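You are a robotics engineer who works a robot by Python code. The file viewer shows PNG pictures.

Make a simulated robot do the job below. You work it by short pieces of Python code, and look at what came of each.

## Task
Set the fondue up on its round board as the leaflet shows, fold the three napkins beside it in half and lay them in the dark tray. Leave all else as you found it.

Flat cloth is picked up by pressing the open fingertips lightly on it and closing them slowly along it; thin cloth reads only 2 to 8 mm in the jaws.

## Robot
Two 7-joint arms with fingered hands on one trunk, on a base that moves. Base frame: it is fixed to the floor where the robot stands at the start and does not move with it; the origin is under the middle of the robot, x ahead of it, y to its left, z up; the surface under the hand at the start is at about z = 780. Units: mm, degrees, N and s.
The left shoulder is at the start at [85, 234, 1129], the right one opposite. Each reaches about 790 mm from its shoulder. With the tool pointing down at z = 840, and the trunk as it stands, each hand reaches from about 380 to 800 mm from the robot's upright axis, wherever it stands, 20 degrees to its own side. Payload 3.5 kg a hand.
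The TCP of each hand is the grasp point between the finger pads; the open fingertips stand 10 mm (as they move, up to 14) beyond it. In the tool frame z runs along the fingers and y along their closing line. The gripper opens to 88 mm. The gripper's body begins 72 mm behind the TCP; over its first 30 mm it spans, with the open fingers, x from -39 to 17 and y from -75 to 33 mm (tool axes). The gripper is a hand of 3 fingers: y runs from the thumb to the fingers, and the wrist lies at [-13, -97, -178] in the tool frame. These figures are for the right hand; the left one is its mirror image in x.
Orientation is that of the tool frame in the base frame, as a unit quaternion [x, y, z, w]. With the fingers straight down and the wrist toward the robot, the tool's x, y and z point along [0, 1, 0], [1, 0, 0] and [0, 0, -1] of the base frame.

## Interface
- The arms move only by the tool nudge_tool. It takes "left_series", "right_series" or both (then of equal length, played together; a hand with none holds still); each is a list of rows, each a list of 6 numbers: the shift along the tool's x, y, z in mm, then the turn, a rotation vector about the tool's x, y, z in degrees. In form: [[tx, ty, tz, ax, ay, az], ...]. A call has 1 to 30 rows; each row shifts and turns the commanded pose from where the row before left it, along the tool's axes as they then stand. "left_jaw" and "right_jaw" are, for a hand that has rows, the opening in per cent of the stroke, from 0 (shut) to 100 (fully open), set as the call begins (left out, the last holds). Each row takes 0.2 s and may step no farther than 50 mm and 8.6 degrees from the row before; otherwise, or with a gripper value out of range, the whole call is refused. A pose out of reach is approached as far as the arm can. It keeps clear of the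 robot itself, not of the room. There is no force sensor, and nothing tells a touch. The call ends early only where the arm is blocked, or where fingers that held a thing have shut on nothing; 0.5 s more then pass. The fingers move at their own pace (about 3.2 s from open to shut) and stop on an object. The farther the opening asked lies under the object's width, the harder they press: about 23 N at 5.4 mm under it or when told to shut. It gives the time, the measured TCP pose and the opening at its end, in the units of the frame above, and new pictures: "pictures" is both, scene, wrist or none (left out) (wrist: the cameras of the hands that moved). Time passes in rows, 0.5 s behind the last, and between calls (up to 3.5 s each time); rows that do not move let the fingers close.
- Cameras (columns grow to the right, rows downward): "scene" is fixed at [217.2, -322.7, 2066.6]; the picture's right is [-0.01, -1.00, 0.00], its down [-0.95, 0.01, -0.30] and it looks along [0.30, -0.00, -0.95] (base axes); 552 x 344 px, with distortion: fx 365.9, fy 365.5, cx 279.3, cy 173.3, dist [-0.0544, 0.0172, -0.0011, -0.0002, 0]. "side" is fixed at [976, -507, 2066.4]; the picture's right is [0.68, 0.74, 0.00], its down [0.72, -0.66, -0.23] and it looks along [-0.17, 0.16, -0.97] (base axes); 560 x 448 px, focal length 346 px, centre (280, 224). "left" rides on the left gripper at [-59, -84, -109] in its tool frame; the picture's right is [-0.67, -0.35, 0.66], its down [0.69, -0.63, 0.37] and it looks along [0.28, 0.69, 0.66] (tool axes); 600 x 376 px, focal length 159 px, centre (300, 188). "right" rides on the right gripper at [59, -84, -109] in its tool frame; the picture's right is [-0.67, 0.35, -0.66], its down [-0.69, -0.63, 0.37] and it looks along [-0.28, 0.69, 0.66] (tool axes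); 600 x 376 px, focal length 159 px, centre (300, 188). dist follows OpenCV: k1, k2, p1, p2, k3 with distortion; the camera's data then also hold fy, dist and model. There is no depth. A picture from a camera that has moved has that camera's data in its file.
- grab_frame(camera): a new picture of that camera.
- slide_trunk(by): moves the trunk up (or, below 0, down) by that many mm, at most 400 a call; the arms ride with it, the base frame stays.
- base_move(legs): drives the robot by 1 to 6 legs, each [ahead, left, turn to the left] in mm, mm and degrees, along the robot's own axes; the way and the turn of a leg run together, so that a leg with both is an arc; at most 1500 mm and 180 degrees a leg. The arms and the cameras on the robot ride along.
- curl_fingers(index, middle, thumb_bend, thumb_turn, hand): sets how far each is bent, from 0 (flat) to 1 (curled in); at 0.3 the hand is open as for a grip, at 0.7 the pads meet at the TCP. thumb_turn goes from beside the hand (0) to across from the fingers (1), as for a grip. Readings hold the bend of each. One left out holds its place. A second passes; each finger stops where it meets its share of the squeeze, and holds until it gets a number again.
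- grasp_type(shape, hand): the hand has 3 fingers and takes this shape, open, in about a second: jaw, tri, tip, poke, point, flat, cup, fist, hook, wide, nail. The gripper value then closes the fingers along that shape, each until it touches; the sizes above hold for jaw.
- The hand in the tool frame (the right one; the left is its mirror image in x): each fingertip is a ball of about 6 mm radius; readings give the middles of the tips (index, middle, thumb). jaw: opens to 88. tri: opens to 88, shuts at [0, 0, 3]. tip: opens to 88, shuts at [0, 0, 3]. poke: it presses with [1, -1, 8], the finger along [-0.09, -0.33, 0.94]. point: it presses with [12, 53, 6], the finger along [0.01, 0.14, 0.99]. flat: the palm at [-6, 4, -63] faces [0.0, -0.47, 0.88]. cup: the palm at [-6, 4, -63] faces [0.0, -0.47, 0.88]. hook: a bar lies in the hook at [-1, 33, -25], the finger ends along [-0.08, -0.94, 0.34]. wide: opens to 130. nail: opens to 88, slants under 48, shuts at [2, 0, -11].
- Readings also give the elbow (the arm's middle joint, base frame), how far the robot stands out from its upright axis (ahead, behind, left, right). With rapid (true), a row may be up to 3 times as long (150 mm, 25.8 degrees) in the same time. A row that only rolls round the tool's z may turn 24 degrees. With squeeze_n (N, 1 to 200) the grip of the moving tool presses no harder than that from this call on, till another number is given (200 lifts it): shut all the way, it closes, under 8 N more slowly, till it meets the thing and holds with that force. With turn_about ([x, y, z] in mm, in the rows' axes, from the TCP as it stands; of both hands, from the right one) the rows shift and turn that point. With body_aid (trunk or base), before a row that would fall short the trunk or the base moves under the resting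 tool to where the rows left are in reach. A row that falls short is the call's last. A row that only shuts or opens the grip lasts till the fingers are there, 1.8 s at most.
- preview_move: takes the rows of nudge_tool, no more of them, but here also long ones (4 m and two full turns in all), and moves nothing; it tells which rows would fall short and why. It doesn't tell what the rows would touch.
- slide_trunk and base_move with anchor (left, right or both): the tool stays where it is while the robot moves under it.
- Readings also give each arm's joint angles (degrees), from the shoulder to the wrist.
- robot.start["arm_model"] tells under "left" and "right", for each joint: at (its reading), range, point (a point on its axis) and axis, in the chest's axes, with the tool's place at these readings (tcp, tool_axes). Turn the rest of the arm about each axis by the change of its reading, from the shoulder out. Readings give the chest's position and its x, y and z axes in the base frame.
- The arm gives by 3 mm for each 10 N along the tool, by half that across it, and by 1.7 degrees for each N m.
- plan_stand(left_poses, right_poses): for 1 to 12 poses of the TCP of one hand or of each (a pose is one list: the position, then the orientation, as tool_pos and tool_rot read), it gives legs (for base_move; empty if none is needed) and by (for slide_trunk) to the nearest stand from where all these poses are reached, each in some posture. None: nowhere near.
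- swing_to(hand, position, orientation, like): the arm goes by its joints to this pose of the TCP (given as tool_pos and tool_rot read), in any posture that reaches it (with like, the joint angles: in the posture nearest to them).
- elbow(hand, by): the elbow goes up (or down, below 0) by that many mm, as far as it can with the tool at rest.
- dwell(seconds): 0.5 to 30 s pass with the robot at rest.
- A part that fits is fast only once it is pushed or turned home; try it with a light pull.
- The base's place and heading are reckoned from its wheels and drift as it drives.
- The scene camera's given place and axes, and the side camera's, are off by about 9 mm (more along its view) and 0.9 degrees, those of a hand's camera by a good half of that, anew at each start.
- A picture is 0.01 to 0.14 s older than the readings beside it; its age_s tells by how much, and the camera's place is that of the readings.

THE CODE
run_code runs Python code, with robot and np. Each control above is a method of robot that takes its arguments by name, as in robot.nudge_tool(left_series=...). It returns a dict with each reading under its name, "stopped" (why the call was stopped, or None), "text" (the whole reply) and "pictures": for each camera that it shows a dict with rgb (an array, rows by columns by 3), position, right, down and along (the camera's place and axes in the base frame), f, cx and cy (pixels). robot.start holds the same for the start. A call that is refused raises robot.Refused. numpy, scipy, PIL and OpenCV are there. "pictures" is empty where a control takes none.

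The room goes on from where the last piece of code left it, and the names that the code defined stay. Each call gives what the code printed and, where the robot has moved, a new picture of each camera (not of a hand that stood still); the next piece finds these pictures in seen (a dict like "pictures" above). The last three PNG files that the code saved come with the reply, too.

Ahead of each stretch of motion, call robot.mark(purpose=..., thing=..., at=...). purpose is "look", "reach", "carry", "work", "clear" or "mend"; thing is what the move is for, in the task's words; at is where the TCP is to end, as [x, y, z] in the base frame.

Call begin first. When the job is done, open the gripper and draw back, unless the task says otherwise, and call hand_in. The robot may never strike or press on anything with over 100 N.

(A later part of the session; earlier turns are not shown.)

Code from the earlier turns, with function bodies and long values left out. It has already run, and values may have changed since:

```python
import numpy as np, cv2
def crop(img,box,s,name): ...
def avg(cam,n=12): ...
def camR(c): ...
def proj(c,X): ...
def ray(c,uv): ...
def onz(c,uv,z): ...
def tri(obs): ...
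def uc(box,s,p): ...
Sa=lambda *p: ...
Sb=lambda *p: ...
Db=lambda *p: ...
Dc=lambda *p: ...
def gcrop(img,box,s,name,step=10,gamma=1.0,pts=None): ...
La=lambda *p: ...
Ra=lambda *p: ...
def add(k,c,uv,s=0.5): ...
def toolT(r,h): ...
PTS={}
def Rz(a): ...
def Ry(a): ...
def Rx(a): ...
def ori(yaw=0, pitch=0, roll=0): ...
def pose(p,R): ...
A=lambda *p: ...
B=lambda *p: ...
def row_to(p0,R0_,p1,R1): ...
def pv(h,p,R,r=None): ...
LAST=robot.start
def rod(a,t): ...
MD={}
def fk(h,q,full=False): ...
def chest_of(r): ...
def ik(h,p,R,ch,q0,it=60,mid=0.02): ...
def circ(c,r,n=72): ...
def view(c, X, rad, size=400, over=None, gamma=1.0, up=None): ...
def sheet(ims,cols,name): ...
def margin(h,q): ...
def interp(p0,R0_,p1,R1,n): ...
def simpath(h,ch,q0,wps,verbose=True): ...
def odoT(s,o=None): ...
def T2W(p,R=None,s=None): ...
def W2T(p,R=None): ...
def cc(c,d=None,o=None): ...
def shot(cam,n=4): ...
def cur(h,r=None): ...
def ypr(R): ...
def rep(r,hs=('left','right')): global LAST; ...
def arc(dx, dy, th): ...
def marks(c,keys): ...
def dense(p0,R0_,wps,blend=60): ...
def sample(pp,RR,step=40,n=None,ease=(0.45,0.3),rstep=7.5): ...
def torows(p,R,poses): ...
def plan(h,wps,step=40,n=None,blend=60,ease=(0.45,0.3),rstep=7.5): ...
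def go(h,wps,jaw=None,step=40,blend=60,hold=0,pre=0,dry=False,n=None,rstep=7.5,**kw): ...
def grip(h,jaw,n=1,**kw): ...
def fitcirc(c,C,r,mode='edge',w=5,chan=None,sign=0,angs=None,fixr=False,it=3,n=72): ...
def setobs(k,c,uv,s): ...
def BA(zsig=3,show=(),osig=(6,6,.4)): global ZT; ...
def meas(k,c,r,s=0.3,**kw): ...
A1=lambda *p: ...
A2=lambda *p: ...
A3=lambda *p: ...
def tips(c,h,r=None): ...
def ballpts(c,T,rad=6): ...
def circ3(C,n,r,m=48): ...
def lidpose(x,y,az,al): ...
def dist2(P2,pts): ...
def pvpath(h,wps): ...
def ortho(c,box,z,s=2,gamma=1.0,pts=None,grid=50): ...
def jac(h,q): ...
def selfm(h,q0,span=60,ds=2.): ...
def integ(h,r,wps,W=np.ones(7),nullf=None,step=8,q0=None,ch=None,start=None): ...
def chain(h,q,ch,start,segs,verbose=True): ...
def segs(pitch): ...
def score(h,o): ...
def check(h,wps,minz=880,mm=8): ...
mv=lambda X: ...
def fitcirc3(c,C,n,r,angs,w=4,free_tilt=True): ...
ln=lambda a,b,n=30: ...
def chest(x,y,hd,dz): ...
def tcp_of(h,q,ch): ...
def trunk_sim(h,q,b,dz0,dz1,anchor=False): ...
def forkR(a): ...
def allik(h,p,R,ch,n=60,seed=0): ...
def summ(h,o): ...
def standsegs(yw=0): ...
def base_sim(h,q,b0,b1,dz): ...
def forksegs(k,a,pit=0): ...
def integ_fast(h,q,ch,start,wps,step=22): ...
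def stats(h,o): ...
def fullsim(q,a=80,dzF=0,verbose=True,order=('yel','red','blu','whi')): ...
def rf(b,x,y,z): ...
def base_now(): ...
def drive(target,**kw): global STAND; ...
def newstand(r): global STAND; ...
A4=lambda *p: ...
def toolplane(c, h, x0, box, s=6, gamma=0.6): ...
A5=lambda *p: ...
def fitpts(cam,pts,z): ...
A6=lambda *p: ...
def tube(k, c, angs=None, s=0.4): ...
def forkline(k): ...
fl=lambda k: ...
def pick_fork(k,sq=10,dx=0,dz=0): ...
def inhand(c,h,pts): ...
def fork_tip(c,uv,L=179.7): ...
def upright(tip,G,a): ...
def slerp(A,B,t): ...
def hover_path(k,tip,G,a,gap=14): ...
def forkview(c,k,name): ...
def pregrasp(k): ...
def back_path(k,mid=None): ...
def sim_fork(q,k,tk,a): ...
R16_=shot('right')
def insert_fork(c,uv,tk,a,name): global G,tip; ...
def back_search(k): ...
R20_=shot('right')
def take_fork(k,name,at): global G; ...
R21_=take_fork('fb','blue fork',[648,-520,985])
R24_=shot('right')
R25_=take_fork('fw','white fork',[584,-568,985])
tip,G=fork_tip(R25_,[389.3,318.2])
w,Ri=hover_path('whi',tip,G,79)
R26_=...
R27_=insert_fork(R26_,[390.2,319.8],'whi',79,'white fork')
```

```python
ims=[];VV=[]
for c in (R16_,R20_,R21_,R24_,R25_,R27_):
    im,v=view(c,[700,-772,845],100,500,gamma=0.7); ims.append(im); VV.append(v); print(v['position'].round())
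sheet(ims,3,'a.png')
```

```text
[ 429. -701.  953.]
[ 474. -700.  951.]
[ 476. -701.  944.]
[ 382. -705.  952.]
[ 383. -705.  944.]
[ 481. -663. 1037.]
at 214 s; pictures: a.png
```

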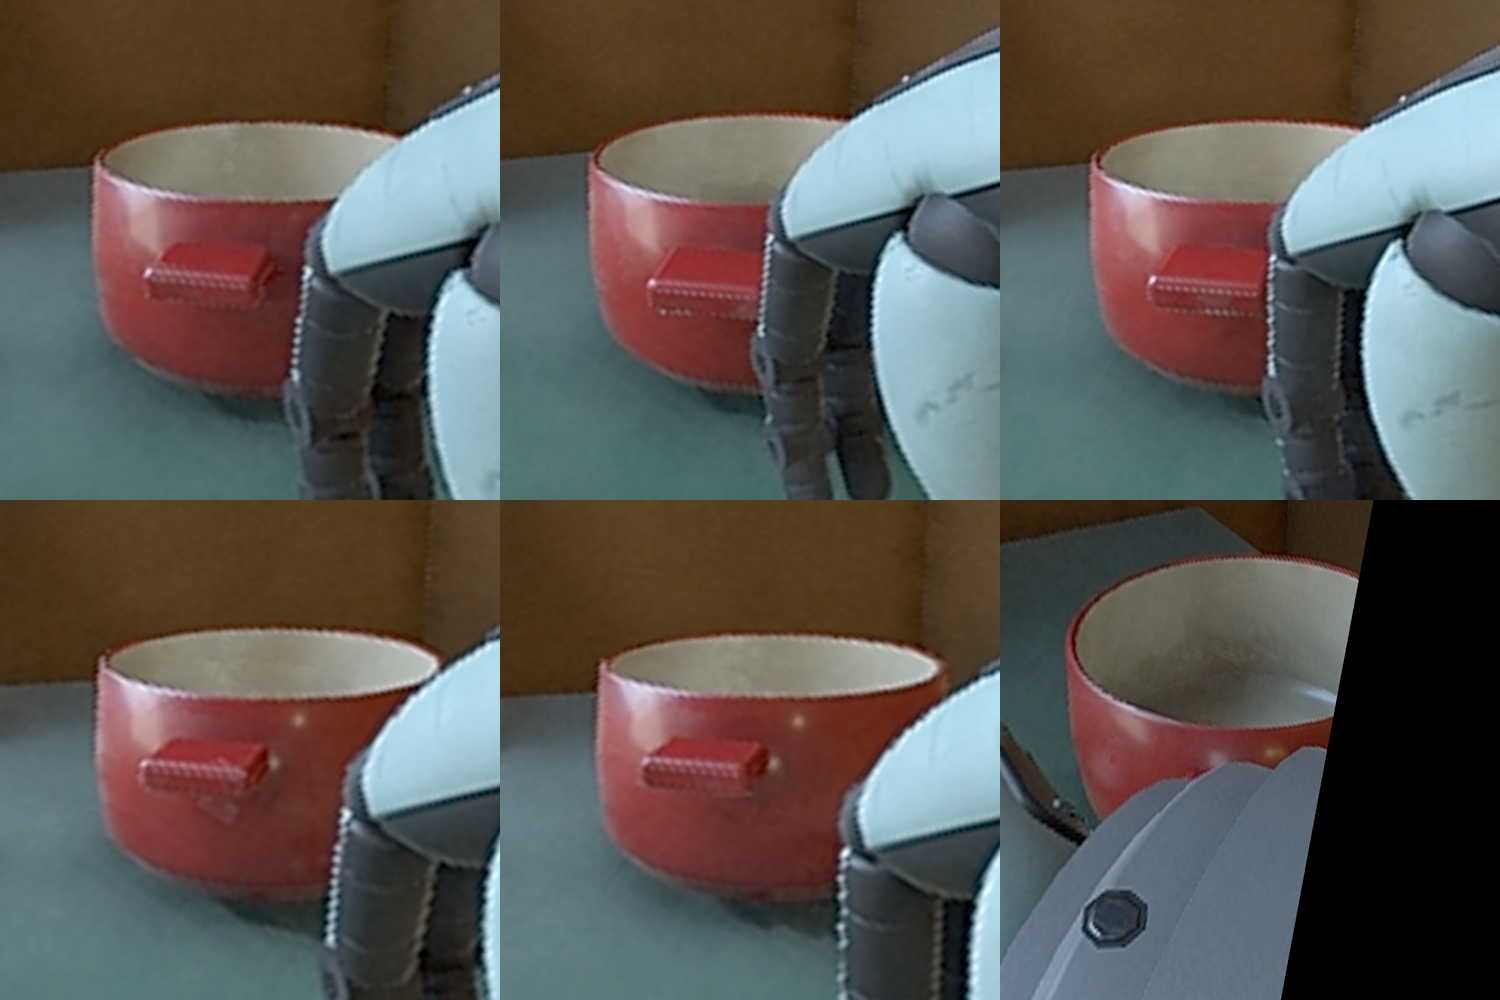

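```python
S27_=shot('side',8); C27_=shot('scene',8)
def potpts(P,dense_=True):
    cx,cy,zr,rr,ang,r0,r1,wd,zt,th=P; u=Rz(ang).apply([1,0,0]); v=Rz(ang).apply([0,1,0]); C=np.array([cx,cy,0.]); out=[circ([cx,cy,zr],rr,48)]
    for s in (1,-1):
        for z in (zt,zt-th):
            cs=[C+s*u*r+v*t+[0,0,z] for r,t in ((r0,-wd/2),(r1,-wd/2),(r1,wd/2),(r0,wd/2))]
            for a,b in zip(cs[:-1],cs[1:]): out.append(np.linspace(a,b,6 if z==zt else 2))
    return out
POT=[746.5,-792.8,872,77,-24,78,110,42,856,10]
def potsheet(P,cams,name='a.png',size=500):
    ims=[]
    for c in cams: ims.append(view(c,[P[0]-(30 if c['name']=='right' else 0),P[1]+(12 if c['name']=='right' else 0),845],130 if c['name']!='right' else 100,size,over=potpts(P),gamma=0.7)[0])
    sheet(ims,3,name)
potsheet(POT,(R16_,R20_,R25_,R27_,S27_,C27_))
```

```text
at 214 s; pictures: a.png
```

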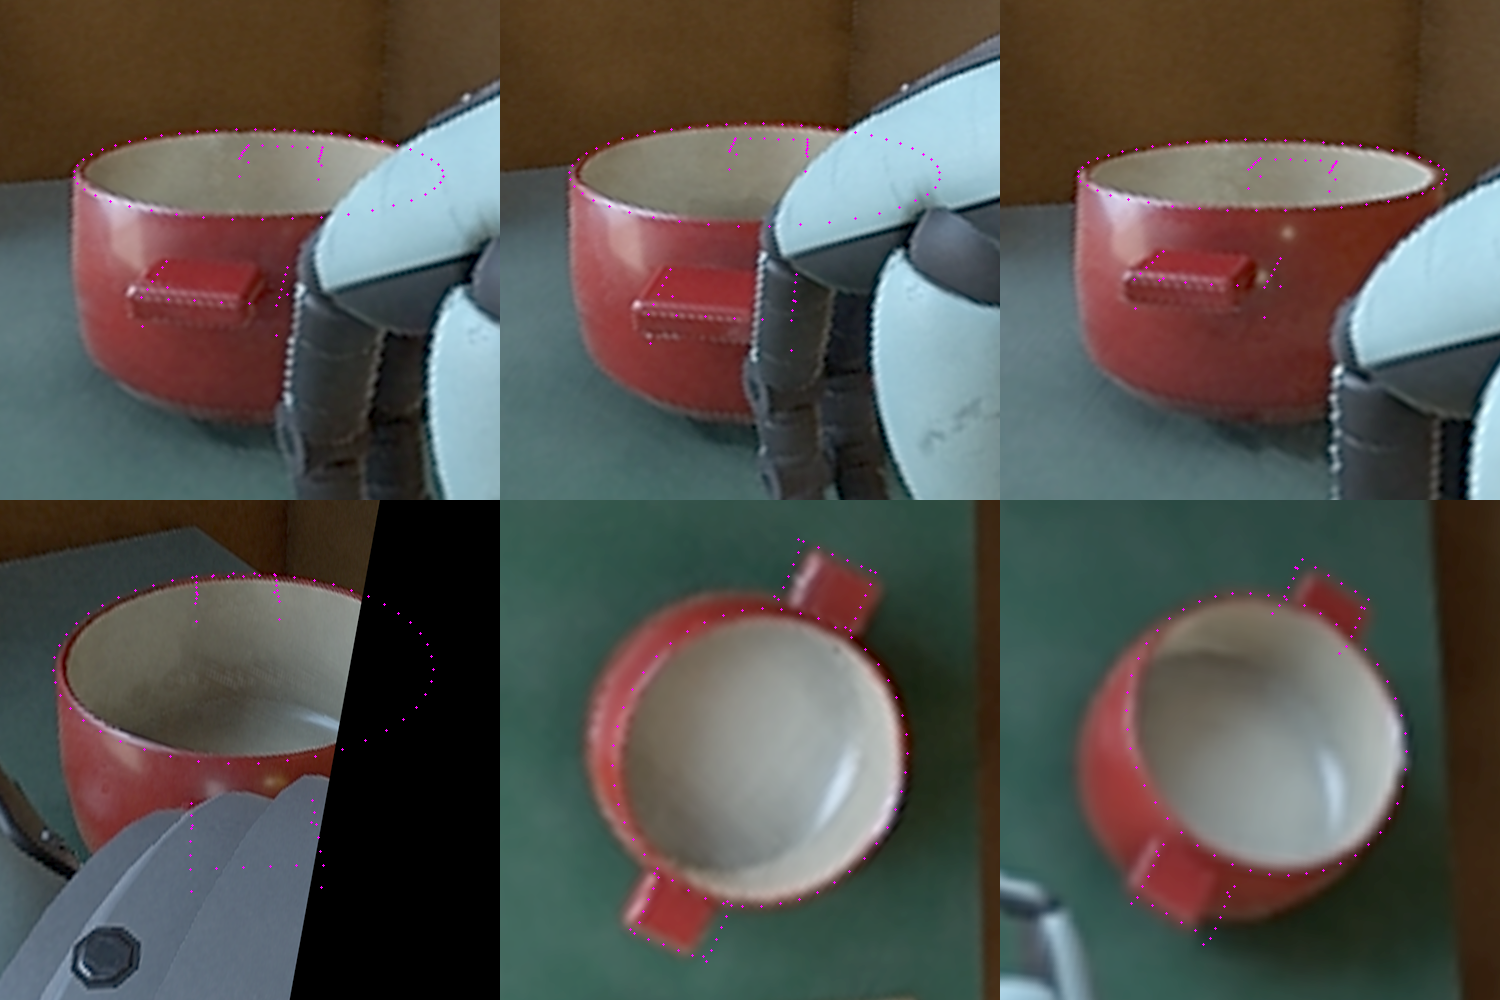

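```python
POT=[747,-792.5,872,76.5,-26.6,77,109,37,856.5,9]
potsheet(POT,(R16_,R20_,R25_,R27_,S27_,C27_))
```

```text
at 214 s; pictures: a.png
```

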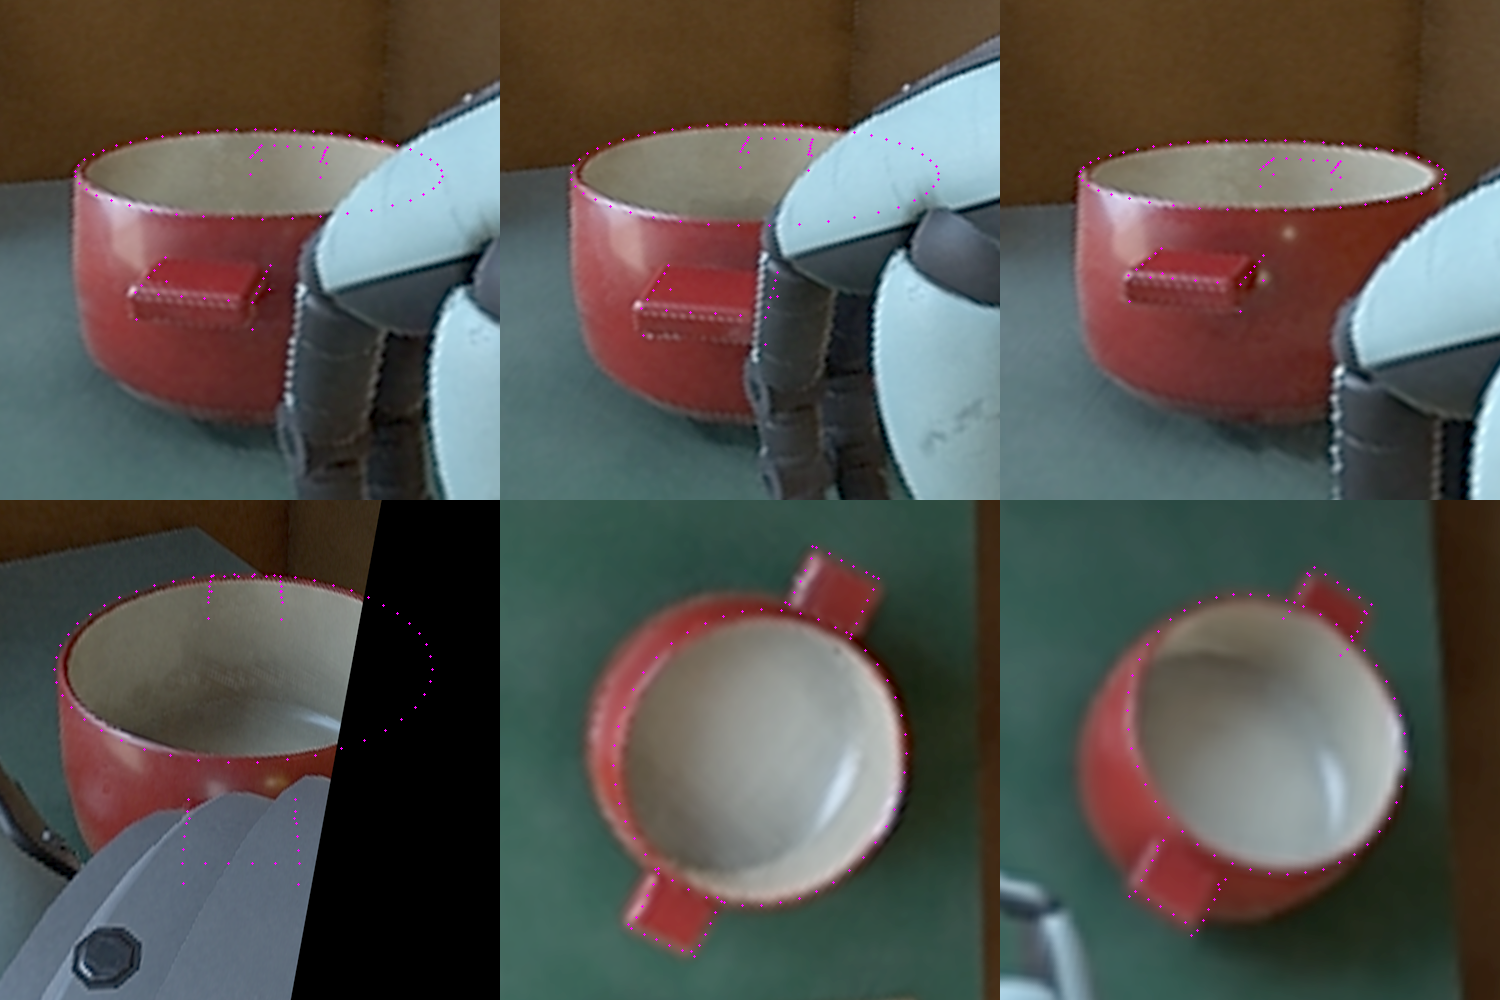

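```python
POT=[747,-792,872,76.5,-26.8,77,108,36,857,9.5]
def hand_sph(h,g):
    t=g/2+6; S=[]
    def cap(a,b,r0,r1,n):
        for s in np.linspace(0,1,n): S.append([*(np.array(a,float)*(1-s)+np.array(b,float)*s),r0*(1-s)+r1*s])
    for x0,x1 in ((5,8),(-9,-14)):
        m=(x0*.5+x1*.5,28+0.28*g,-35); cap((x0,t,3),m,6.5,8,4); cap(m,(x1,22,-80),8,10,4)
    m=(0,-(24+0.24*g),-45); cap((0,-t,2),m,7,12,4); cap(m,(0,-32,-92),12,17,3)
    nf=len(S)
    cap((-11,5,-95),(-12,-45,-125),27,34,3); cap((-12,-45,-125),(-13,-97,-178),36,42,3); cap((59,-84,-112),(35,-84,-135),24,22,2)
    S=np.array(S)
    if h=='left': S[:,0]*=-1
    return S,nf
def arm_sph(h,q,ch,g):
    p,R,P,Ax=fk(h,q,True); P=P@ch[1].T+ch[0]; p=ch[1]@p+ch[0]; R=ch[1]@R
    S,nf=hand_sph(h,g); H=np.c_[S[:,:3]@R.T+p,S[:,3]]; wr=p+R@np.array([-13 if h=='right' else 13,-97,-178.])
    A=np.r_[np.c_[np.linspace(P[1],P[3],8),np.full(8,52)],np.c_[np.linspace(P[3],wr,9),np.linspace(50,43,9)]]
    return A,H,nf
def seg_d(X,a,b):
    a=np.array(a,float);b=np.array(b,float); t=np.clip((X-a)@(b-a)/((b-a)@(b-a)),0,1); return np.linalg.norm(X-a-t[:,None]*(b-a),axis=1),t
def cyl_d(X,c,r,z0,z1):
    dr=np.linalg.norm(X[:,:2]-np.array(c[:2]),axis=1)-r; dz=np.maximum(z0-X[:,2],X[:,2]-z1)
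    return np.where((dr>0)&(dz>0),np.hypot(dr,dz),np.maximum(dr,dz))
LEAN={k:None for k in ('red','yel','blu','whi')}
def obst_d(S,skip=()):
    X,r=S[:,:3],S[:,3]; D={}
    for k in LEAN:
        T=PTS[k]
        if LEAN[k] is None: d,t=seg_d(X,T,[T[0],T[1],1034]); d=d-6-t*19
        else: d,t=seg_d(X,T,LEAN[k]); d=d-6
        D['f'+k]=(np.minimum(d,cyl_d(X,T,14.5,799,910))-r).min()
    D['stand']=(cyl_d(X,[536.5,-439],72,799,897)-r).min()
    D['pot']=(cyl_d(X,POT[:2],79,780,872)-r).min()
    D['wall']=(X[:,1]+1065-r).min()
    m=X[:,0]>300; D['table']=(X[m,2]-780-r[m]).min() if m.any() else 999
    m=(X[:,1]<-130)&(X[:,1]>-610)&(X[:,2]<1080); D['leaflet']=((925+(X[m,1]+160)*0.0646+(X[m,2]-780)*0.15-X[m,0])-r[m]).min() if m.any() else 999
    return {k:v for k,v in D.items() if k not in skip}
def clr(h,o,ch,g,skip=(),load=None):
    best={}
    for x in o:
        A,H,nf=arm_sph(h,x[0],ch,g); S=np.r_[A,H]
        if load is not None:
            p,R=tcp_of(h,x[0],ch); S=np.r_[S,np.c_[p+R.apply(load[:,:3]),load[:,3]]]
        for k,v in obst_d(S,skip).items(): best[k]=min(best.get(k,1e9),v)
    return {k:int(v) for k,v in sorted(best.items(),key=lambda kv:kv[1])[:4]}
ch=chest_of(LAST)
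for h,g in (('left',58),('right',8)):
    q=LAST[h+'_joint angles']; print(h,clr(h,[(q,)],ch,g)); P=fk(h,q,True)[2]@ch[1].T+ch[0]; print(P.round(),MD[h]['rng'].round().tolist())
print({k:v for k,v in LAST.items() if 'stand' in k or 'out' in k})
```

```text
left {'fred': 247, 'table': 273, 'fyel': 306, 'stand': 394}
[[ 144. -188. 1113.]
 [ 158. -122. 1119.]
 [ 177.  -34. 1126.]
 [ 246.  165. 1153.]
 [ 329.  131. 1185.]
 [ 471.   11. 1241.]
 [ 504.   18. 1197.]] [[-66.0, 170.0], [-23.0, 147.0], [-147.0, 147.0], [2.0, 144.0], [-164.0, 164.0], [-164.0, 164.0], [-172.0, 172.0]]
right {'fwhi': -17, 'fblu': 51, 'stand': 102, 'table': 132}
[[  18. -510. 1114.]
 [  10. -577. 1118.]
 [  49. -638. 1065.]
 [ 168. -771.  948.]
 [ 263. -771.  943.]
 [ 451. -726.  970.]
 [ 492. -690.  972.]] [[-66.0, 170.0], [-23.0, 147.0], [-147.0, 147.0], [2.0, 144.0], [-164.0, 164.0], [-164.0, 164.0], [-172.0, 172.0]]
{"right joints allow a turn about the tool's z of": [110.0, -60.0], 'stands out': [660.0, 260.0, 600.0, 440.0]}
at 214 s; pictures: none, as the robot has not moved
```

```python
import time
SEED={'right':[[62,50,-55,85,75,-55,40],[80,25,-60,85,60,-60,100],[60,30,-40,60,140,-30,20],[70,30,-50,70,30,-70,140]],
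      'left':[[-36,90,65,115,105,-100,82]]}
def potgrasp(C,ang,side,h,tilt,r=96,dz=-5,wr=None):
    # C: pot centre at tab mid height; side +1 far,-1 near; wr: +1 wrist on +y side of the pot frame
    wr=wr or (1 if h=='left' else -1)
    R=Rz(ang)*Ry(-tilt)*ori(-90*wr); p=np.array(C,float)+Rz(ang).apply([side*r,0,dz]); return p,R
p,R=potgrasp([747,-792,852],-26.8,-1,'right',30); print(p,R.apply([-13,-97,-178])+p)
t=time.time()
for h,side,b,dz,tilt in (('left',1,(122,-620,-40),0,15),('right',-1,(122,-620,-40),0,30)):
    p,R=potgrasp([747,-792,852],-26.8,side,h,tilt); ch=chest(*b,dz)
    S=allik(h,p,R,ch,n=30)
    for q,e in S: print(h,q.round(),e.round(),clr(h,[(q,)],ch,50,skip=('pot',)))
print(time.time()-t)
```

```text
[ 661.31176143 -748.71575609  847.        ] [ 548.18552806 -800.24460762 1007.65252187]
left [ 100.   44. -141.   39.    4.   60.   49.] [ 622. -597. 1140.] {'fwhi': 28, 'table': 56, 'fblu': 56, 'wall': 183}
left [ 71.  18.  43.  39. 162. 110.  44.] [ 577. -635. 1005.] {'fwhi': -13, 'table': 56, 'fblu': 62, 'stand': 110}
left [  99.   44. -140.   39. -145.  -60.  -98.] [ 623. -596. 1139.] {'fwhi': 27, 'fblu': 55, 'table': 56, 'wall': 183}
left [ 71.  45. -43.  39. 123. -78. -64.] [ 623. -554. 1045.] {'fwhi': -45, 'fblu': -33, 'table': 56, 'stand': 112}
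left [  86.   11.   93.   40.    4. -107.  -84.] [ 566. -678. 1052.] {'fwhi': 25, 'table': 56, 'fblu': 98, 'stand': 160}
left [  66.   28.   11.   39. -162.  101.   58.] [ 595. -596. 1003.] {'fwhi': -45, 'fblu': 21, 'table': 56, 'stand': 89}
left [  73.   16.   52.   40.   45. -111.  -68.] [ 573. -644. 1010.] {'fwhi': -5, 'table': 56, 'fblu': 71, 'stand': 118}
left [100.  19. 143.  39.  76.  88.  26.] [ 581. -675. 1115.] {'fwhi': 45, 'table': 56, 'fblu': 105, 'wall': 183}
left [ 100.   20.  144.   39.  -54.  -87. -103.] [ 581. -674. 1116.] {'fwhi': 45, 'table': 56, 'fblu': 105, 'wall': 183}
left [ 80.  12.  77.  40. 129. 110.  32.] [ 566. -668. 1032.] {'fwhi': 14, 'table': 56, 'fblu': 90, 'stand': 144}
left [ 66.  34.  -7.  39.  95. -93. -59.] [ 605. -577. 1012.] {'fwhi': -58, 'fblu': -1, 'table': 56, 'stand': 89}
left [ 87.  50. -98.  40. -44.  61.  66.] [ 632. -562. 1106.] {'fwhi': 0, 'fblu': 8, 'table': 56, 'fyel': 144}
left [  69.   20.   36.   39.   60. -109.  -63.] [ 580. -626. 1002.] {'fwhi': -20, 'fblu': 53, 'table': 56, 'stand': 103}
left [ 77.  49. -64.  40. 139. -70. -69.] [ 629. -551. 1069.] {'fwhi': -27, 'fblu': -26, 'table': 56, 'fyel': 127}
right [ 62. -18. -29.  63.  50. -75. -38.] [ 276. -864.  942.] {'table': 55, 'fwhi': 122, 'wall': 148, 'fblu': 159}
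right [ 125.   -7. -131.   63. -123.   -6. -134.] [ 335. -871. 1187.] {'table': 55, 'fwhi': 122, 'wall': 142, 'fblu': 159}
right [ 123.   -5. -127.   63. -159.   -4. -104.] [ 335. -882. 1182.] {'table': 55, 'fwhi': 122, 'wall': 130, 'fblu': 159}
right [  73.   -5.  -53.   63. -149.   62.  121.] [ 291. -926.  982.] {'table': 55, 'wall': 86, 'fwhi': 122, 'fblu': 159}
right [ 81.  -0. -65.  64.  71. -52. -21.] [ 301. -947. 1016.] {'table': 55, 'wall': 66, 'fwhi': 122, 'fblu': 159}
right [ 72.  -6. -50.  63.  63. -63. -27.] [ 289. -921.  977.] {'table': 55, 'wall': 91, 'fwhi': 122, 'fblu': 159}
right [ 121.   -4. -124.   63.  158.   -4.  -64.] [ 335. -891. 1177.] {'table': 55, 'wall': 121, 'fwhi': 122, 'fblu': 159}
right [ 124.   -6. -130.   63.   43.    5.   53.] [ 335. -876. 1185.] {'table': 55, 'fwhi': 122, 'wall': 137, 'fblu': 159}
right [ 121.   -4. -125.   63.  -19.    4.  109.] [ 335. -890. 1178.] {'table': 55, 'fwhi': 122, 'wall': 123, 'fblu': 159}
0.6728603839874268
at 214 s; pictures: none, as the robot has not moved
```

```python
SH={h:fk(h,np.zeros(7),True)[2][1] for h in('left','right')}; print(SH)
def wristof(h,p,R): return p+R.apply([-13 if h=='right' else 13,-97,-178.])
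def quick(h,p,R,ch,g=50,skip=('pot',),sw=range(-20,171,10)):
    S=ch[1]@SH[h]+ch[0]; W=wristof(h,p,R); d=np.linalg.norm(W-S); L1,L2=303,287
    if d>572 or d<280: return []
    u=(W-S)/d; a=(L1*L1-L2*L2+d*d)/(2*d); rad=np.sqrt(L1*L1-a*a); dn=np.array([0,0,-1.]); dn-=u*(dn@u); dn/=np.linalg.norm(dn); ot=np.cross(u,dn)*(1 if h=='left' else -1)
    Hs,nf=hand_sph(h,g); H=np.c_[p+R.apply(Hs[:,:3]),Hs[:,3]]; hd=min(obst_d(H,skip+('table',)).values()); out=[]
    for s in sw:
        E=S+a*u+rad*(np.cos(np.radians(s))*dn+np.sin(np.radians(s))*ot)
        A=np.r_[np.c_[np.linspace(S,E,8),np.full(8,52)],np.c_[np.linspace(E,W,9),np.linspace(50,43,9)]]
        out.append((s,min(hd,min(obst_d(A).values())),np.r_[A,H],E,d))
    return out
def pair_d(A,B): return (np.linalg.norm(A[:,None,:3]-B[None,:,:3],axis=2)-A[:,None,3]-B[None,:,3]).min()
def maxx(y,hd):
    edge=360+(-416-y)*0.034; a=np.radians(hd); return edge-22-max(193*np.cos(a)+100*abs(np.sin(a)),120*np.cos(a)+157*abs(np.sin(a)),200)
C0=np.array([747,-792,852.]); t=time.time(); RES=[]
opts={'A':lambda h,tl:potgrasp(C0,-26.8,-1 if h=='left' else 1,h,tl),
      'S':lambda h,tl:potgrasp(C0,-26.8,1 if h=='left' else -1,h,tl),
      'B':lambda h,tl:potgrasp(C0,-26.8,-1 if h=='left' else 1,h,tl,wr=-1)}
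for y in range(-740,-439,50):
  for hd in (10,0,-15,-30,-45,-60):
    for dz in (-150,-75,0,100,180):
      b=(maxx(y,hd),y,hd); ch=chest(*b,dz)
      if (ch[1]@SH['right']+ch[0])[1]<-970: continue
      for nm,f in opts.items():
        best={}
        for h in('left','right'):
            far=(nm=='S')==(h=='left'); c=[]
            for tl in ((0,15) if far else (0,20,40)):
                c+=[(x[1],tl,x[0],x[2],x[4]) for x in quick(h,*f(h,tl),ch,sw=range(0,141,20))]
            best[h]=sorted(c,key=lambda x:-min(x[0],60))[:6]
            if not c: break
        if len(best)<2 or not best['right']: continue
        for l in best['left']:
            for r in best['right']:
                pd=pair_d(l[3],r[3]); RES.append((min(l[0],r[0],pd),nm,b,dz,l[:3],r[:3],pd,l[4],r[4]))
print(time.time()-t)
for nm in opts:
    seen_=set()
    for r in sorted([r for r in RES if r[1]==nm],key=lambda r:-r[0]):
        k=(r[2],r[3])
        if k in seen_: continue
        seen_.add(k); print(round(r[0]),nm,np.round(r[2]),r[3],'L',np.round(r[4]),'R',np.round(r[5]),'pair',round(r[6]),'d',round(r[7]),round(r[8]))
        if len(seen_)>=8: break
```

```text
{'left': array([ 36.47762397, 241.58156034,   0.56627205]), 'right': array([  36.34172308, -239.11365466,    0.99219722])}
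2.6430606842041016
-9 A [ 142. -740.   10.] -75 L [-9.  0.  0.] R [52.  0.  0.] pair 95 d 557 528
-11 A [ 142. -740.   10.] -150 L [-11.   0.   0.] R [12.  0. 20.] pair 95 d 539 508
-12 A [ 147. -690.    0.] 0 L [-12.   0. 140.] R [82. 15.  0.] pair 73 d 559 558
-15 A [ 147. -690.    0.] -75 L [-15.   0. 140.] R [82.  0.  0.] pair 95 d 525 562
-15 A [ 142. -740.   10.] 0 L [-15.  20.   0.] R [47.  0.  0.] pair 124 d 530 565
-23 A [ 140. -690.   10.] -75 L [-23.  40.   0.] R [63.  0.  0.] pair 94 d 460 529
-24 A [ 144. -590.    0.] -150 L [-24.   0.  60.] R [65.  0. 40.] pair 95 d 561 553
-24 A [ 140. -690.   10.] -150 L [-24.   0.   0.] R [13.  0. 20.] pair 95 d 560 509
51 S [ 142. -740.  -45.] 0 L [ 51.  15. 140.] R [59. 40.  0.] pair 108 d 514 549
47 S [ 146. -640.  -60.] 0 L [ 47.  15. 140.] R [116.  40.   0.] pair 108 d 497 570
44 S [ 144. -590.  -60.] 0 L [ 44.  15. 140.] R [116.  40.   0.] pair 108 d 517 572
40 S [ 140. -690.  -45.] 0 L [ 40.  15. 140.] R [109.  40.   0.] pair 108 d 529 538
36 S [ 149. -740.  -60.] -75 L [ 36.   0. 140.] R [73. 40. 20.] pair 42 d 488 560
30 S [ 138. -640.  -45.] 0 L [ 30.  15. 140.] R [132.  20.   0.] pair 96 d 549 571
14 S [ 147. -690.  -60.] -75 L [ 14.  15. 140.] R [97. 40.  0.] pair 75 d 453 550
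11 S [ 137. -590.  -45.] 0 L [ 11.  15. 140.] R [132.  20.   0.] pair 96 d 572 572
71 B [ 136. -590.   10.] -75 L [ 75.  40. 140.] R [ 71.   0. 140.] pair 77 d 549 545
67 B [ 142. -540.    0.] -75 L [67. 40.  0.] R [ 67.  15. 120.] pair 72 d 554 540
65 B [ 138. -640.   10.] 0 L [94. 40.  0.] R [ 65.   0. 140.] pair 106 d 539 570
62 B [ 144. -590.    0.] 0 L [97. 40.  0.] R [62. 15. 80.] pair 66 d 542 566
58 B [ 146. -640.    0.] 0 L [61. 40.  0.] R [ 58.  15. 140.] pair 88 d 502 560
52 B [ 138. -640.   10.] -75 L [ 67.  40. 140.] R [75.  0. 20.] pair 52 d 508 535
52 B [ 136. -590.   10.] -150 L [ 64.  40. 140.] R [ 52.  15. 140.] pair 66 d 536 481
52 B [ 142. -740.   10.] -75 L [ 68.  40. 140.] R [52.  0.  0.] pair 64 d 433 528
at 214 s; pictures: none, as the robot has not moved
```

```python
def sols(h,p,R,ch,g=50,skip=('pot',),n=40,mm=10):
    S=allik(h,p,R,ch,n=n); rg=MD[h]['rng']; out=[]
    for q,e in S:
        m=np.minimum(q-rg[:,0],rg[:,1]-q).min(); c=clr(h,[(q,)],ch,g,skip=skip+('table',))
        if m>=mm: out.append((q,e,m,c))
    for q,e,m,c in sorted(out,key=lambda x:(np.sign(x[0][5]),x[1][2])): print('  ',h,q.round().astype(int),e.round(),'m',round(m),c)
    return out
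b=(142,-560,0); ch=chest(*b,-50)
print('pick'); sols('left',*potgrasp(C0,-26.8,-1,'left',35,wr=-1),ch); sols('right',*potgrasp(C0,-26.8,1,'right',10,wr=-1),ch)
b=(30,-450,0); ch=chest(*b,0); C1=np.array([536.5,-439,962.])
print('place'); sols('left',*potgrasp(C1,2.5,-1,'left',35,wr=-1),ch); _=sols('right',*potgrasp(C1,2.5,1,'right',10,wr=-1),ch)
```

```text
pick
   left [ 118   -9  -98   60 -152  113  -45] [ 485. -517. 1084.] m 12 {'fwhi': 22, 'fblu': 92, 'stand': 132, 'fred': 150}
   right [  70   21   26   58   70 -118  -32] [ 510. -850.  927.] m 44 {'wall': 108, 'fwhi': 225, 'stand': 287, 'fblu': 291}
   right [  67   34    0   58   89 -103  -28] [ 498. -906.  939.] m 56 {'wall': 107, 'fwhi': 277, 'fblu': 310, 'stand': 333}
   right [  78   10   52   58   47 -124  -42] [ 524. -794.  945.] m 33 {'wall': 108, 'fwhi': 170, 'stand': 235, 'fblu': 237}
   right [ 70  46 -24  58 104 -88 -30] [ 492. -947.  973.] m 56 {'wall': 66, 'fwhi': 297, 'fblu': 310, 'stand': 357}
   right [ 74  53 -41  58 114 -77 -33] [ 490. -963. 1002.] m 50 {'wall': 49, 'fwhi': 302, 'fblu': 310, 'stand': 365}
   right [ 101    4  102   59   -8 -111  -74] [ 544. -740. 1035.] m 27 {'fwhi': 99, 'wall': 108, 'fblu': 167, 'stand': 215}
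   right [ 92  61 -84  59 142 -57 -47] [ 495. -969. 1075.] m 22 {'wall': 44, 'fwhi': 302, 'fblu': 310, 'stand': 370}
   right [ 76  12  45  58 147 124  55] [ 520. -806.  938.] m 17 {'wall': 108, 'fwhi': 181, 'stand': 246, 'fblu': 248}
   right [ 82   7  61  59 131 124  47] [ 528. -778.  957.] m 30 {'wall': 108, 'fwhi': 152, 'fblu': 220, 'stand': 222}
   right [ 87   5  73  59 120 122  41] [ 534. -761.  977.] m 28 {'wall': 108, 'fwhi': 130, 'fblu': 198, 'stand': 210}
   right [ 99  61 -99  59 -54  52  99] [ 499. -961. 1099.] m 48 {'wall': 51, 'fwhi': 301, 'fblu': 310, 'stand': 370}
   right [ 115   54 -135   58  -10   46   79] [ 512. -923. 1146.] m 12 {'wall': 90, 'fwhi': 283, 'fblu': 310, 'stand': 369}
place
   left [ 132   14 -106  107  139 -119 -106] [ 365. -322. 1273.] m 25 {'stand': 56, 'fwhi': 118, 'fred': 148, 'fblu': 176}
   left [ 140   11 -113  107  139 -106 -114] [ 339. -343. 1300.] m 25 {'stand': 56, 'fwhi': 118, 'fred': 148, 'fblu': 176}
   left [ 119   16  -95  107 -147  144  -22] [ 395. -294. 1219.] m 17 {'stand': 56, 'fwhi': 118, 'fred': 148, 'fblu': 176}
   left [ 144    9 -115  107 -103  100    0] [ 325. -354. 1310.] m 26 {'stand': 56, 'fwhi': 118, 'fred': 148, 'fblu': 176}
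   right [  76   -9   20   64   71 -133  -22] [ 368. -579. 1001.] m 14 {'fblu': 5, 'fwhi': 6, 'fyel': 16, 'stand': 54}
   right [ 99  35 -79  65 135 -64 -36] [ 413. -733. 1148.] m 29 {'fblu': 5, 'fwhi': 8, 'fyel': 16, 'stand': 54}
   right [ 117   33 -115   65  -32   48   94] [ 403. -700. 1225.] m 32 {'fblu': 5, 'fwhi': 8, 'fyel': 16, 'stand': 54}
   right [ 123   29 -128   65  -12   46   83] [ 397. -677. 1246.] m 19 {'fblu': 5, 'fwhi': 8, 'fyel': 16, 'stand': 54}
at 214 s; pictures: none, as the robot has not moved
```

```python
b=(144,-590,0); ch=chest(*b,-20)
for tl in (55,70):
    print('pick',tl); sols('left',*potgrasp(C0,-26.8,-1,'left',tl,wr=-1),ch)
b=(-40,-510,20); ch=chest(*b,-20)
print('place'); sols('left',*potgrasp(C1,2.5,-1,'left',65,wr=-1),ch); _=sols('right',*potgrasp(C1,2.5,1,'right',10,wr=-1),ch)
ch=chest_of(LAST); q0=LAST['left_joint angles']; st_=cur('left')
bl=np.array([[0,0,8,34.]])
def ringsegs(k,yaw,via):
    T=PTS[k]; R=ori(yaw); return [(k,via+[(np.array([T[0],T[1],880.]),R,30),(np.array([T[0],T[1],825.]),R)])]
print(PTS['r1'],PTS['r2'],PTS['r3'])
for k,yaw,via in (('r1',30,[([450,-200,950],ori(25),90)]),('r1',10,[([450,-200,950],ori(12),90)]),('r3',-35,[([430,-250,950],ori(-10),90),([410,-480,900],ori(-30),60)]),('r2',-70,[([430,-250,950],ori(-30),90)])):
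    q,s_,o=chain('left',q0,ch,st_,ringsegs(k,yaw,via)); print(clr('left',o,ch,60,skip=('table',),load=bl))
```

```text
pick 55
   left [  76   -7  -74   73   47 -135 -144] [ 469. -479.  953.] m 16 {'stand': 4, 'fwhi': 53, 'fblu': 116, 'fred': 139}
   left [  96   -5  -94   73   73 -127 -128] [ 496. -497. 1038.] m 18 {'fwhi': 21, 'fblu': 76, 'stand': 82, 'fred': 130}
   left [ 68 -10 -65  73 115 132 -72] [ 445. -482.  923.] m 13 {'stand': -13, 'fwhi': 66, 'fblu': 135, 'fred': 153}
   left [ 122  -12 -120   73 -146   98   -5] [ 465. -557. 1134.] m 11 {'fwhi': 59, 'fblu': 132, 'stand': 165, 'fred': 202}
pick 70
   left [  64   -9  -71   73   15 -125 -148] [ 435. -472.  906.] m 14 {'stand': -16, 'fwhi': 76, 'fblu': 144, 'fred': 151}
   left [  72   -7  -79   73   31 -131 -136] [ 459. -473.  935.] m 16 {'stand': -12, 'fwhi': 61, 'fblu': 125, 'fred': 138}
   left [ 57 -12 -64  72 101 119 -58] [ 411. -476.  885.] m 11 {'stand': 6, 'fwhi': 91, 'fblu': 152, 'fred': 170}
   left [ 71  -7 -78  73 115 130 -52] [ 457. -473.  931.] m 16 {'stand': -15, 'fwhi': 63, 'fblu': 128, 'fred': 139}
place
   left [ 139   -3 -113   97 -145  116    4] [ 230. -359. 1232.] m 19 {'stand': 52, 'fwhi': 148, 'fred': 148, 'fyel': 188}
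   right [  73   16   12   67   86 -128  -12] [ 394. -626.  981.] m 36 {'fwhi': -5, 'fblu': 5, 'fyel': 16, 'stand': 54}
   right [  79    2   37   68   67 -141  -19] [ 371. -561.  990.] m 23 {'fblu': 5, 'fwhi': 5, 'fyel': 16, 'stand': 54}
   right [ 101  -10   84   68   14 -131  -53] [ 342. -487. 1070.] m 13 {'fblu': 5, 'fwhi': 8, 'fyel': 16, 'stand': 54}
   right [ 93  54 -69  68 129 -69 -28] [ 426. -746. 1122.] m 35 {'fblu': 5, 'fwhi': 8, 'fyel': 16, 'stand': 54}
   right [ 77   5  31  68 144 139  57] [ 376. -574.  985.] m 20 {'fwhi': 2, 'fblu': 5, 'fyel': 16, 'stand': 54}
   right [ 86  -5  56  68 116 142  39] [ 357. -522. 1016.] m 18 {'fblu': 5, 'fwhi': 8, 'fyel': 16, 'stand': 54}
   right [ 118   53 -119   68  -36   48   99] [ 411. -714. 1215.] m 28 {'fblu': 5, 'fwhi': 8, 'fyel': 16, 'stand': 54}
[ 469.00880404 -347.31261221  802.66608684] [ 423.54387706 -442.45409322  802.68946353] [ 475.35437877 -534.20299905  802.76552717]
   r1 q [-66, 177, 61, 113, 99, -93, 182] elb [439, -186, 1203] | elb min z 1154 y -185..164 | marg [0, -30, 82, 0, 58, 60, -10] | min|j6| 93
{'stand': 4, 'fred': 41, 'fyel': 106, 'fwhi': 159}
   r1 q [-66, 172, 59, 120, 82, -86, 169] elb [442, -160, 1207] | elb min z 1154 y -160..165 | marg [0, -25, 82, -2, 59, 64, 3] | min|j6| 85
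{'stand': 4, 'fred': 40, 'fyel': 101, 'fblu': 193}
   r3 q [-69, 188, 67, 93, 70, -55, 115] elb [428, -239, 1176] | elb min z 1153 y -239..165 | marg [-3, -41, 78, -5, 59, 64, 31] | min|j6| 55
{'stand': 4, 'fwhi': 40, 'fred': 71, 'fblu': 106}
   r2 q [-69, 169, 60, 116, 43, -32, 92] elb [446, -140, 1198] | elb min z 1150 y -139..165 | marg [-3, -22, 82, -4, 59, 64, 67] | min|j6| 29
{'stand': 2, 'fred': 70, 'fwhi': 133, 'fyel': 146}
at 214 s; pictures: none, as the robot has not moved
```

```python
def fam(h,p,R,ch,g=50,skip=('pot','table'),n=10,neg=True):
    rg=MD[h]['rng']; S=allik(h,p,R,ch,n=n); out=[]; done=[]
    for q,e in S:
        if any(np.abs(d-q).max(1).min()<8 for d in done): continue
        F=np.array([v for k,v in sorted(selfm(h,q,span=45,ds=6).items())]); done.append(F)
        for qq in F:
            m=np.minimum(qq-rg[:,0],rg[:,1]-qq).min()
            if m<8: continue
            A,H,nf=arm_sph(h,qq,ch,g); c=min(min(obst_d(A,('pot',)).values()),min(obst_d(H,skip).values()))
            sc=min(m*1.5,c,abs(qq[5])*2,(150-abs(qq[5]))*1.5,abs(qq[1]-90)*2)
            out.append((sc,qq,A[7,:3],m,c))
    return sorted(out,key=lambda x:-x[0])
def leftgrip(kind,C,ang,tl):
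    if kind=='B': return potgrasp(C,ang,-1,'left',tl,wr=-1)
    if kind=='R': return np.array(C,float)+Rz(ang).apply([-90,0,0]),ori(ang)
    if kind=='C': return np.array(C,float)+Rz(ang).apply([-94,0,0]),Rz(ang)*Ry(-tl)*ori(180)
t=time.time()
for b in ((146,-640,0),(147,-700,0),(142,-700,10),(142,-660,-10)):
    ch=chest(*b,-30); print(b)
    for kind,tl in (('B',45),('B',65),('R',0),('C',80),('C',100)):
        o=fam('left',*leftgrip(kind,C0,-26.8,tl),ch)
        for sg in (-1,1):
            oo=[x for x in o if np.sign(x[1][5])==sg]
            if oo: print('  ',kind,tl,round(oo[0][0]),oo[0][1].round().astype(int),oo[0][2].round(),round(oo[0][3]),round(oo[0][4]))
print(time.time()-t)
```

```text
(146, -640, 0)
   B 45 36 [ 122    1 -113   87   96 -103 -130] [ 505. -554. 1148.] 24 40
   B 45 33 [ 126   -1 -116   86 -142   97  -10] [ 495. -566. 1161.] 22 55
   B 65 30 [ 117   -3 -117   89   86 -116 -103] [ 503. -563. 1117.] 20 30
   B 65 20 [ 129  -10 -127   89 -151  100   16] [ 470. -603. 1151.] 13 74
   R 0 27 [ 137   12 -129   90   80  -29  108] [ 493. -518. 1235.] 18 29
   R 0 28 [ 136   13 -128   90 -115   30  -88] [ 496. -514. 1233.] 19 28
   C 80 30 [ 133   10 -126  102   54  -47  -37] [ 500. -525. 1213.] 21 30
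   C 80 21 [ 135    8 -129  102 -150   44  124] [ 491. -537. 1220.] 14 36
   C 100 25 [ 127    4 -131  104   39  -75   -8] [ 505. -543. 1171.] 16 26
   C 100 10 [ 81  22 -87 105 156  87  67] [ 523. -396.  978.] 8 10
(147, -700, 0)
   B 45 45 [ 124    9 -117  100   92 -101 -124] [ 518. -578. 1172.] 30 53
   B 45 35 [ 131    5 -124  100 -140   90    3] [ 498. -605. 1196.] 23 80
   B 65 36 [ 118    5 -122  102   84 -117  -95] [ 520. -589. 1135.] 25 36
   B 65 20 [ 134   -7 -134  101 -149   95   29] [ 470. -656. 1178.] 13 88
   R 0 28 [ 134   23 -129  101   67  -32  114] [ 508. -519. 1242.] 18 29
   R 0 28 [ 134   23 -128  101 -129   33  -83] [ 509. -519. 1242.] 19 29
   C 80 26 [ 129   20 -127  113   46  -52  -34] [ 519. -528. 1216.] 20 26
   C 80 -1 [ 46  10 -42 112 152 109  -1] [ 415. -461.  837.] 12 -1
   C 100 22 [ 83  33 -93 115  24 -86 -56] [ 528. -404. 1006.] 29 22
   C 100 15 [ 80  33 -90 115 154  85  70] [ 521. -399.  990.] 10 18
(142, -700, 10)
   B 45 38 [ 116    3 -107   89   85 -105 -135] [ 488. -538. 1127.] 26 38
   B 45 31 [ 129   -2 -118   89 -142   89   -7] [ 465. -579. 1172.] 21 76
   B 65 33 [ 112    0 -113   92   73 -116 -110] [ 487. -544. 1099.] 23 33
   B 65 16 [ 132  -12 -128   91 -153   93   20] [ 445. -619. 1160.] 11 87
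   R 0 30 [ 135   11 -126   87   81  -26   95] [ 466. -524. 1225.] 21 30
   R 0 30 [ 136   10 -127   87 -111   24  -97] [ 464. -527. 1227.] 20 32
   C 80 33 [ 130   11 -123  102   49  -43  -46] [ 477. -514. 1202.] 24 33
   C 80 16 [ 127   13 -120  102 -153   46  107] [ 482. -503. 1194.] 11 29
   C 100 35 [ 93  21 -99 105  24 -75 -56] [ 492. -412. 1034.] 39 35
   C 100 15 [ 51  11 -58 104 154  73  28] [ 379. -417.  848.] 10 16
(142, -660, -10)
   B 45 42 [ 123   13 -119  101   97 -104 -119] [ 539. -584. 1175.] 28 49
   B 45 35 [ 128   10 -124  101 -140   96    2] [ 524. -601. 1191.] 23 68
   B 65 34 [ 119    8 -124  103   92 -119  -89] [ 534. -605. 1143.] 23 40
   B 65 20 [ 130   -1 -134  102 -149  101   27] [ 494. -648. 1174.] 13 87
   R 0 25 [ 133   29 -131  105   67  -38  121] [ 536. -514. 1246.] 16 28
   R 0 26 [ 133   30 -129  105 -133   39  -80] [ 539. -510. 1243.] 18 26
   C 80 22 [ 129   24 -130  116   50  -57  -29] [ 543. -536. 1220.] 17 22
   C 80 -12 [ 41   9 -36 115 143 115  -4] [ 427. -465.  823.] 21 -12
   C 100 15 [ 126   14 -137  116   40  -85    2] [ 538. -580. 1183.] 10 22
   C 100 9 [ 75  36 -85 117 149  95  66] [ 554. -401.  975.] 15 9
6.024293661117554
at 214 s; pictures: none, as the robot has not moved
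```

```python
ch=chest_of(LAST); q0=np.array(LAST['left_joint angles'])
pS=np.array([470,-170,1000.]); RS=ori(10)
F=fam('left',pS,RS,ch,g=58,n=14)
F=[f for f in F if f[1][5]<0 and f[1][1]<90 and f[1][4]>0]
F.sort(key=lambda f:f[2][2])
for f in F[::2]: print(round(f[0]),f[1].round().astype(int),f[2].round())
```

```text
at 214 s; pictures: none, as the robot has not moved
```

```python
def showfam(h,p,R,ch,g=58,n=14,every=3,**kw):
    F=fam(h,np.array(p,float),R,ch,g=g,n=n,**kw); F.sort(key=lambda f:(np.sign(f[1][5]),f[1][0]))
    for f in F[::every]: print('  ',round(f[0]),f[1].round().astype(int),f[2].round(),'m',round(f[3]),'c',round(f[4]))
    return F
for p,yaw in (([470,-170,1000],10),([520,-100,1000],10),([469,-347,825],10),([469,-347,825],-10)):
    print(p,yaw, np.linalg.norm(wristof('left',np.array(p),ori(yaw))-(ch[1]@SH['left']+ch[0])).round()); F=showfam('left',p,ori(yaw),ch)
```

```text
[470, -170, 1000] 10 219.0
[520, -100, 1000] 10 262.0
   12 [-56 102  71 136  94 -91 109] [ 278.  143. 1203.] m 8 c 151
[469, -347, 825] 10 323.0
   14 [  15  -13  -17  126    6 -130   77] [ 186. -222.  826.] m 10 c 16
   16 [  18   -7  -20  126   16 -138   88] [ 209. -199.  821.] m 16 c 16
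   8 [  20   -1  -22  126   26 -145   99] [ 232. -179.  820.] m 18 c 16
   -3 [  22    4  -25  126   36 -152  111] [ 254. -161.  823.] m 12 c 16
   13 [ 17 -10 -18 126  92 134 164] [ 198. -210.  823.] m 8 c 16
   4 [ 21   0 -23 126  90 147 164] [ 239. -173.  821.] m 8 c 16
   -4 [  56   44  -62  128  142  153 -135] [442. -75. 972.] m 11 c 16
   6 [  61   46  -68  128  152  146 -124] [455. -77. 996.] m 12 c 16
   16 [ 113   41 -123  128 -153   90  -54] [ 477. -184. 1212.] m 11 c 16
   16 [ 120   36 -131  128 -148   81  -45] [ 462. -214. 1238.] m 16 c 16
   14 [ 127   29 -137  127 -143   71  -36] [ 442. -247. 1261.] m 10 c 16
[469, -347, 825] -10 303.0
   2 [  13  -14  -12  130   14 -121   52] [ 176. -216.  824.] m 9 c 2
   2 [  15   -6  -15  130   22 -127   64] [ 202. -184.  817.] m 14 c 2
   2 [  17    2  -19  131   31 -132   75] [ 231. -154.  817.] m 13 c 2
   2 [  20   10  -23  131   40 -136   87] [ 262. -124.  823.] m 13 c 2
   2 [  24   19  -28  131   48 -139   99] [296. -97. 837.] m 13 c 2
   2 [  29   28  -33  131   56 -139  110] [333. -72. 861.] m 13 c 2
   2 [  35   36  -41  132   62 -136  120] [372. -52. 894.] m 12 c 2
   2 [  43   44  -50  132   66 -131  129] [407. -40. 936.] m 12 c 2
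   2 [  53   50  -60  132   68 -125  135] [436. -38. 981.] m 12 c 2
   2 [  63   54  -72  133   68 -118  140] [ 458.  -43. 1025.] m 11 c 2
   2 [  74   56  -83  133   68 -111  145] [ 473.  -55. 1067.] m 11 c 2
   2 [  84   57  -95  133   67 -103  149] [ 482.  -72. 1107.] m 11 c 2
   2 [  95   55 -107  133   65  -96  153] [ 487.  -95. 1146.] m 11 c 2
   2 [ 105   51 -118  133   64  -88  158] [ 486. -123. 1184.] m 11 c 2
   2 [ 114   46 -128  132   61  -80  164] [ 477. -158. 1219.] m 8 c 2
   2 [ 15  -5 -16 130 112 128 154] [ 205. -181.  817.] m 14 c 2
   2 [ 19   7 -21 131 116 135 162] [ 249. -136.  820.] m 10 c 2
   2 [  40   41  -46  132  146  133 -153] [394. -43. 919.] m 12 c 2
   2 [  46   47  -53  132  154  129 -142] [418. -38. 951.] m 10 c 2
at 214 s; pictures: none, as the robot has not moved
```

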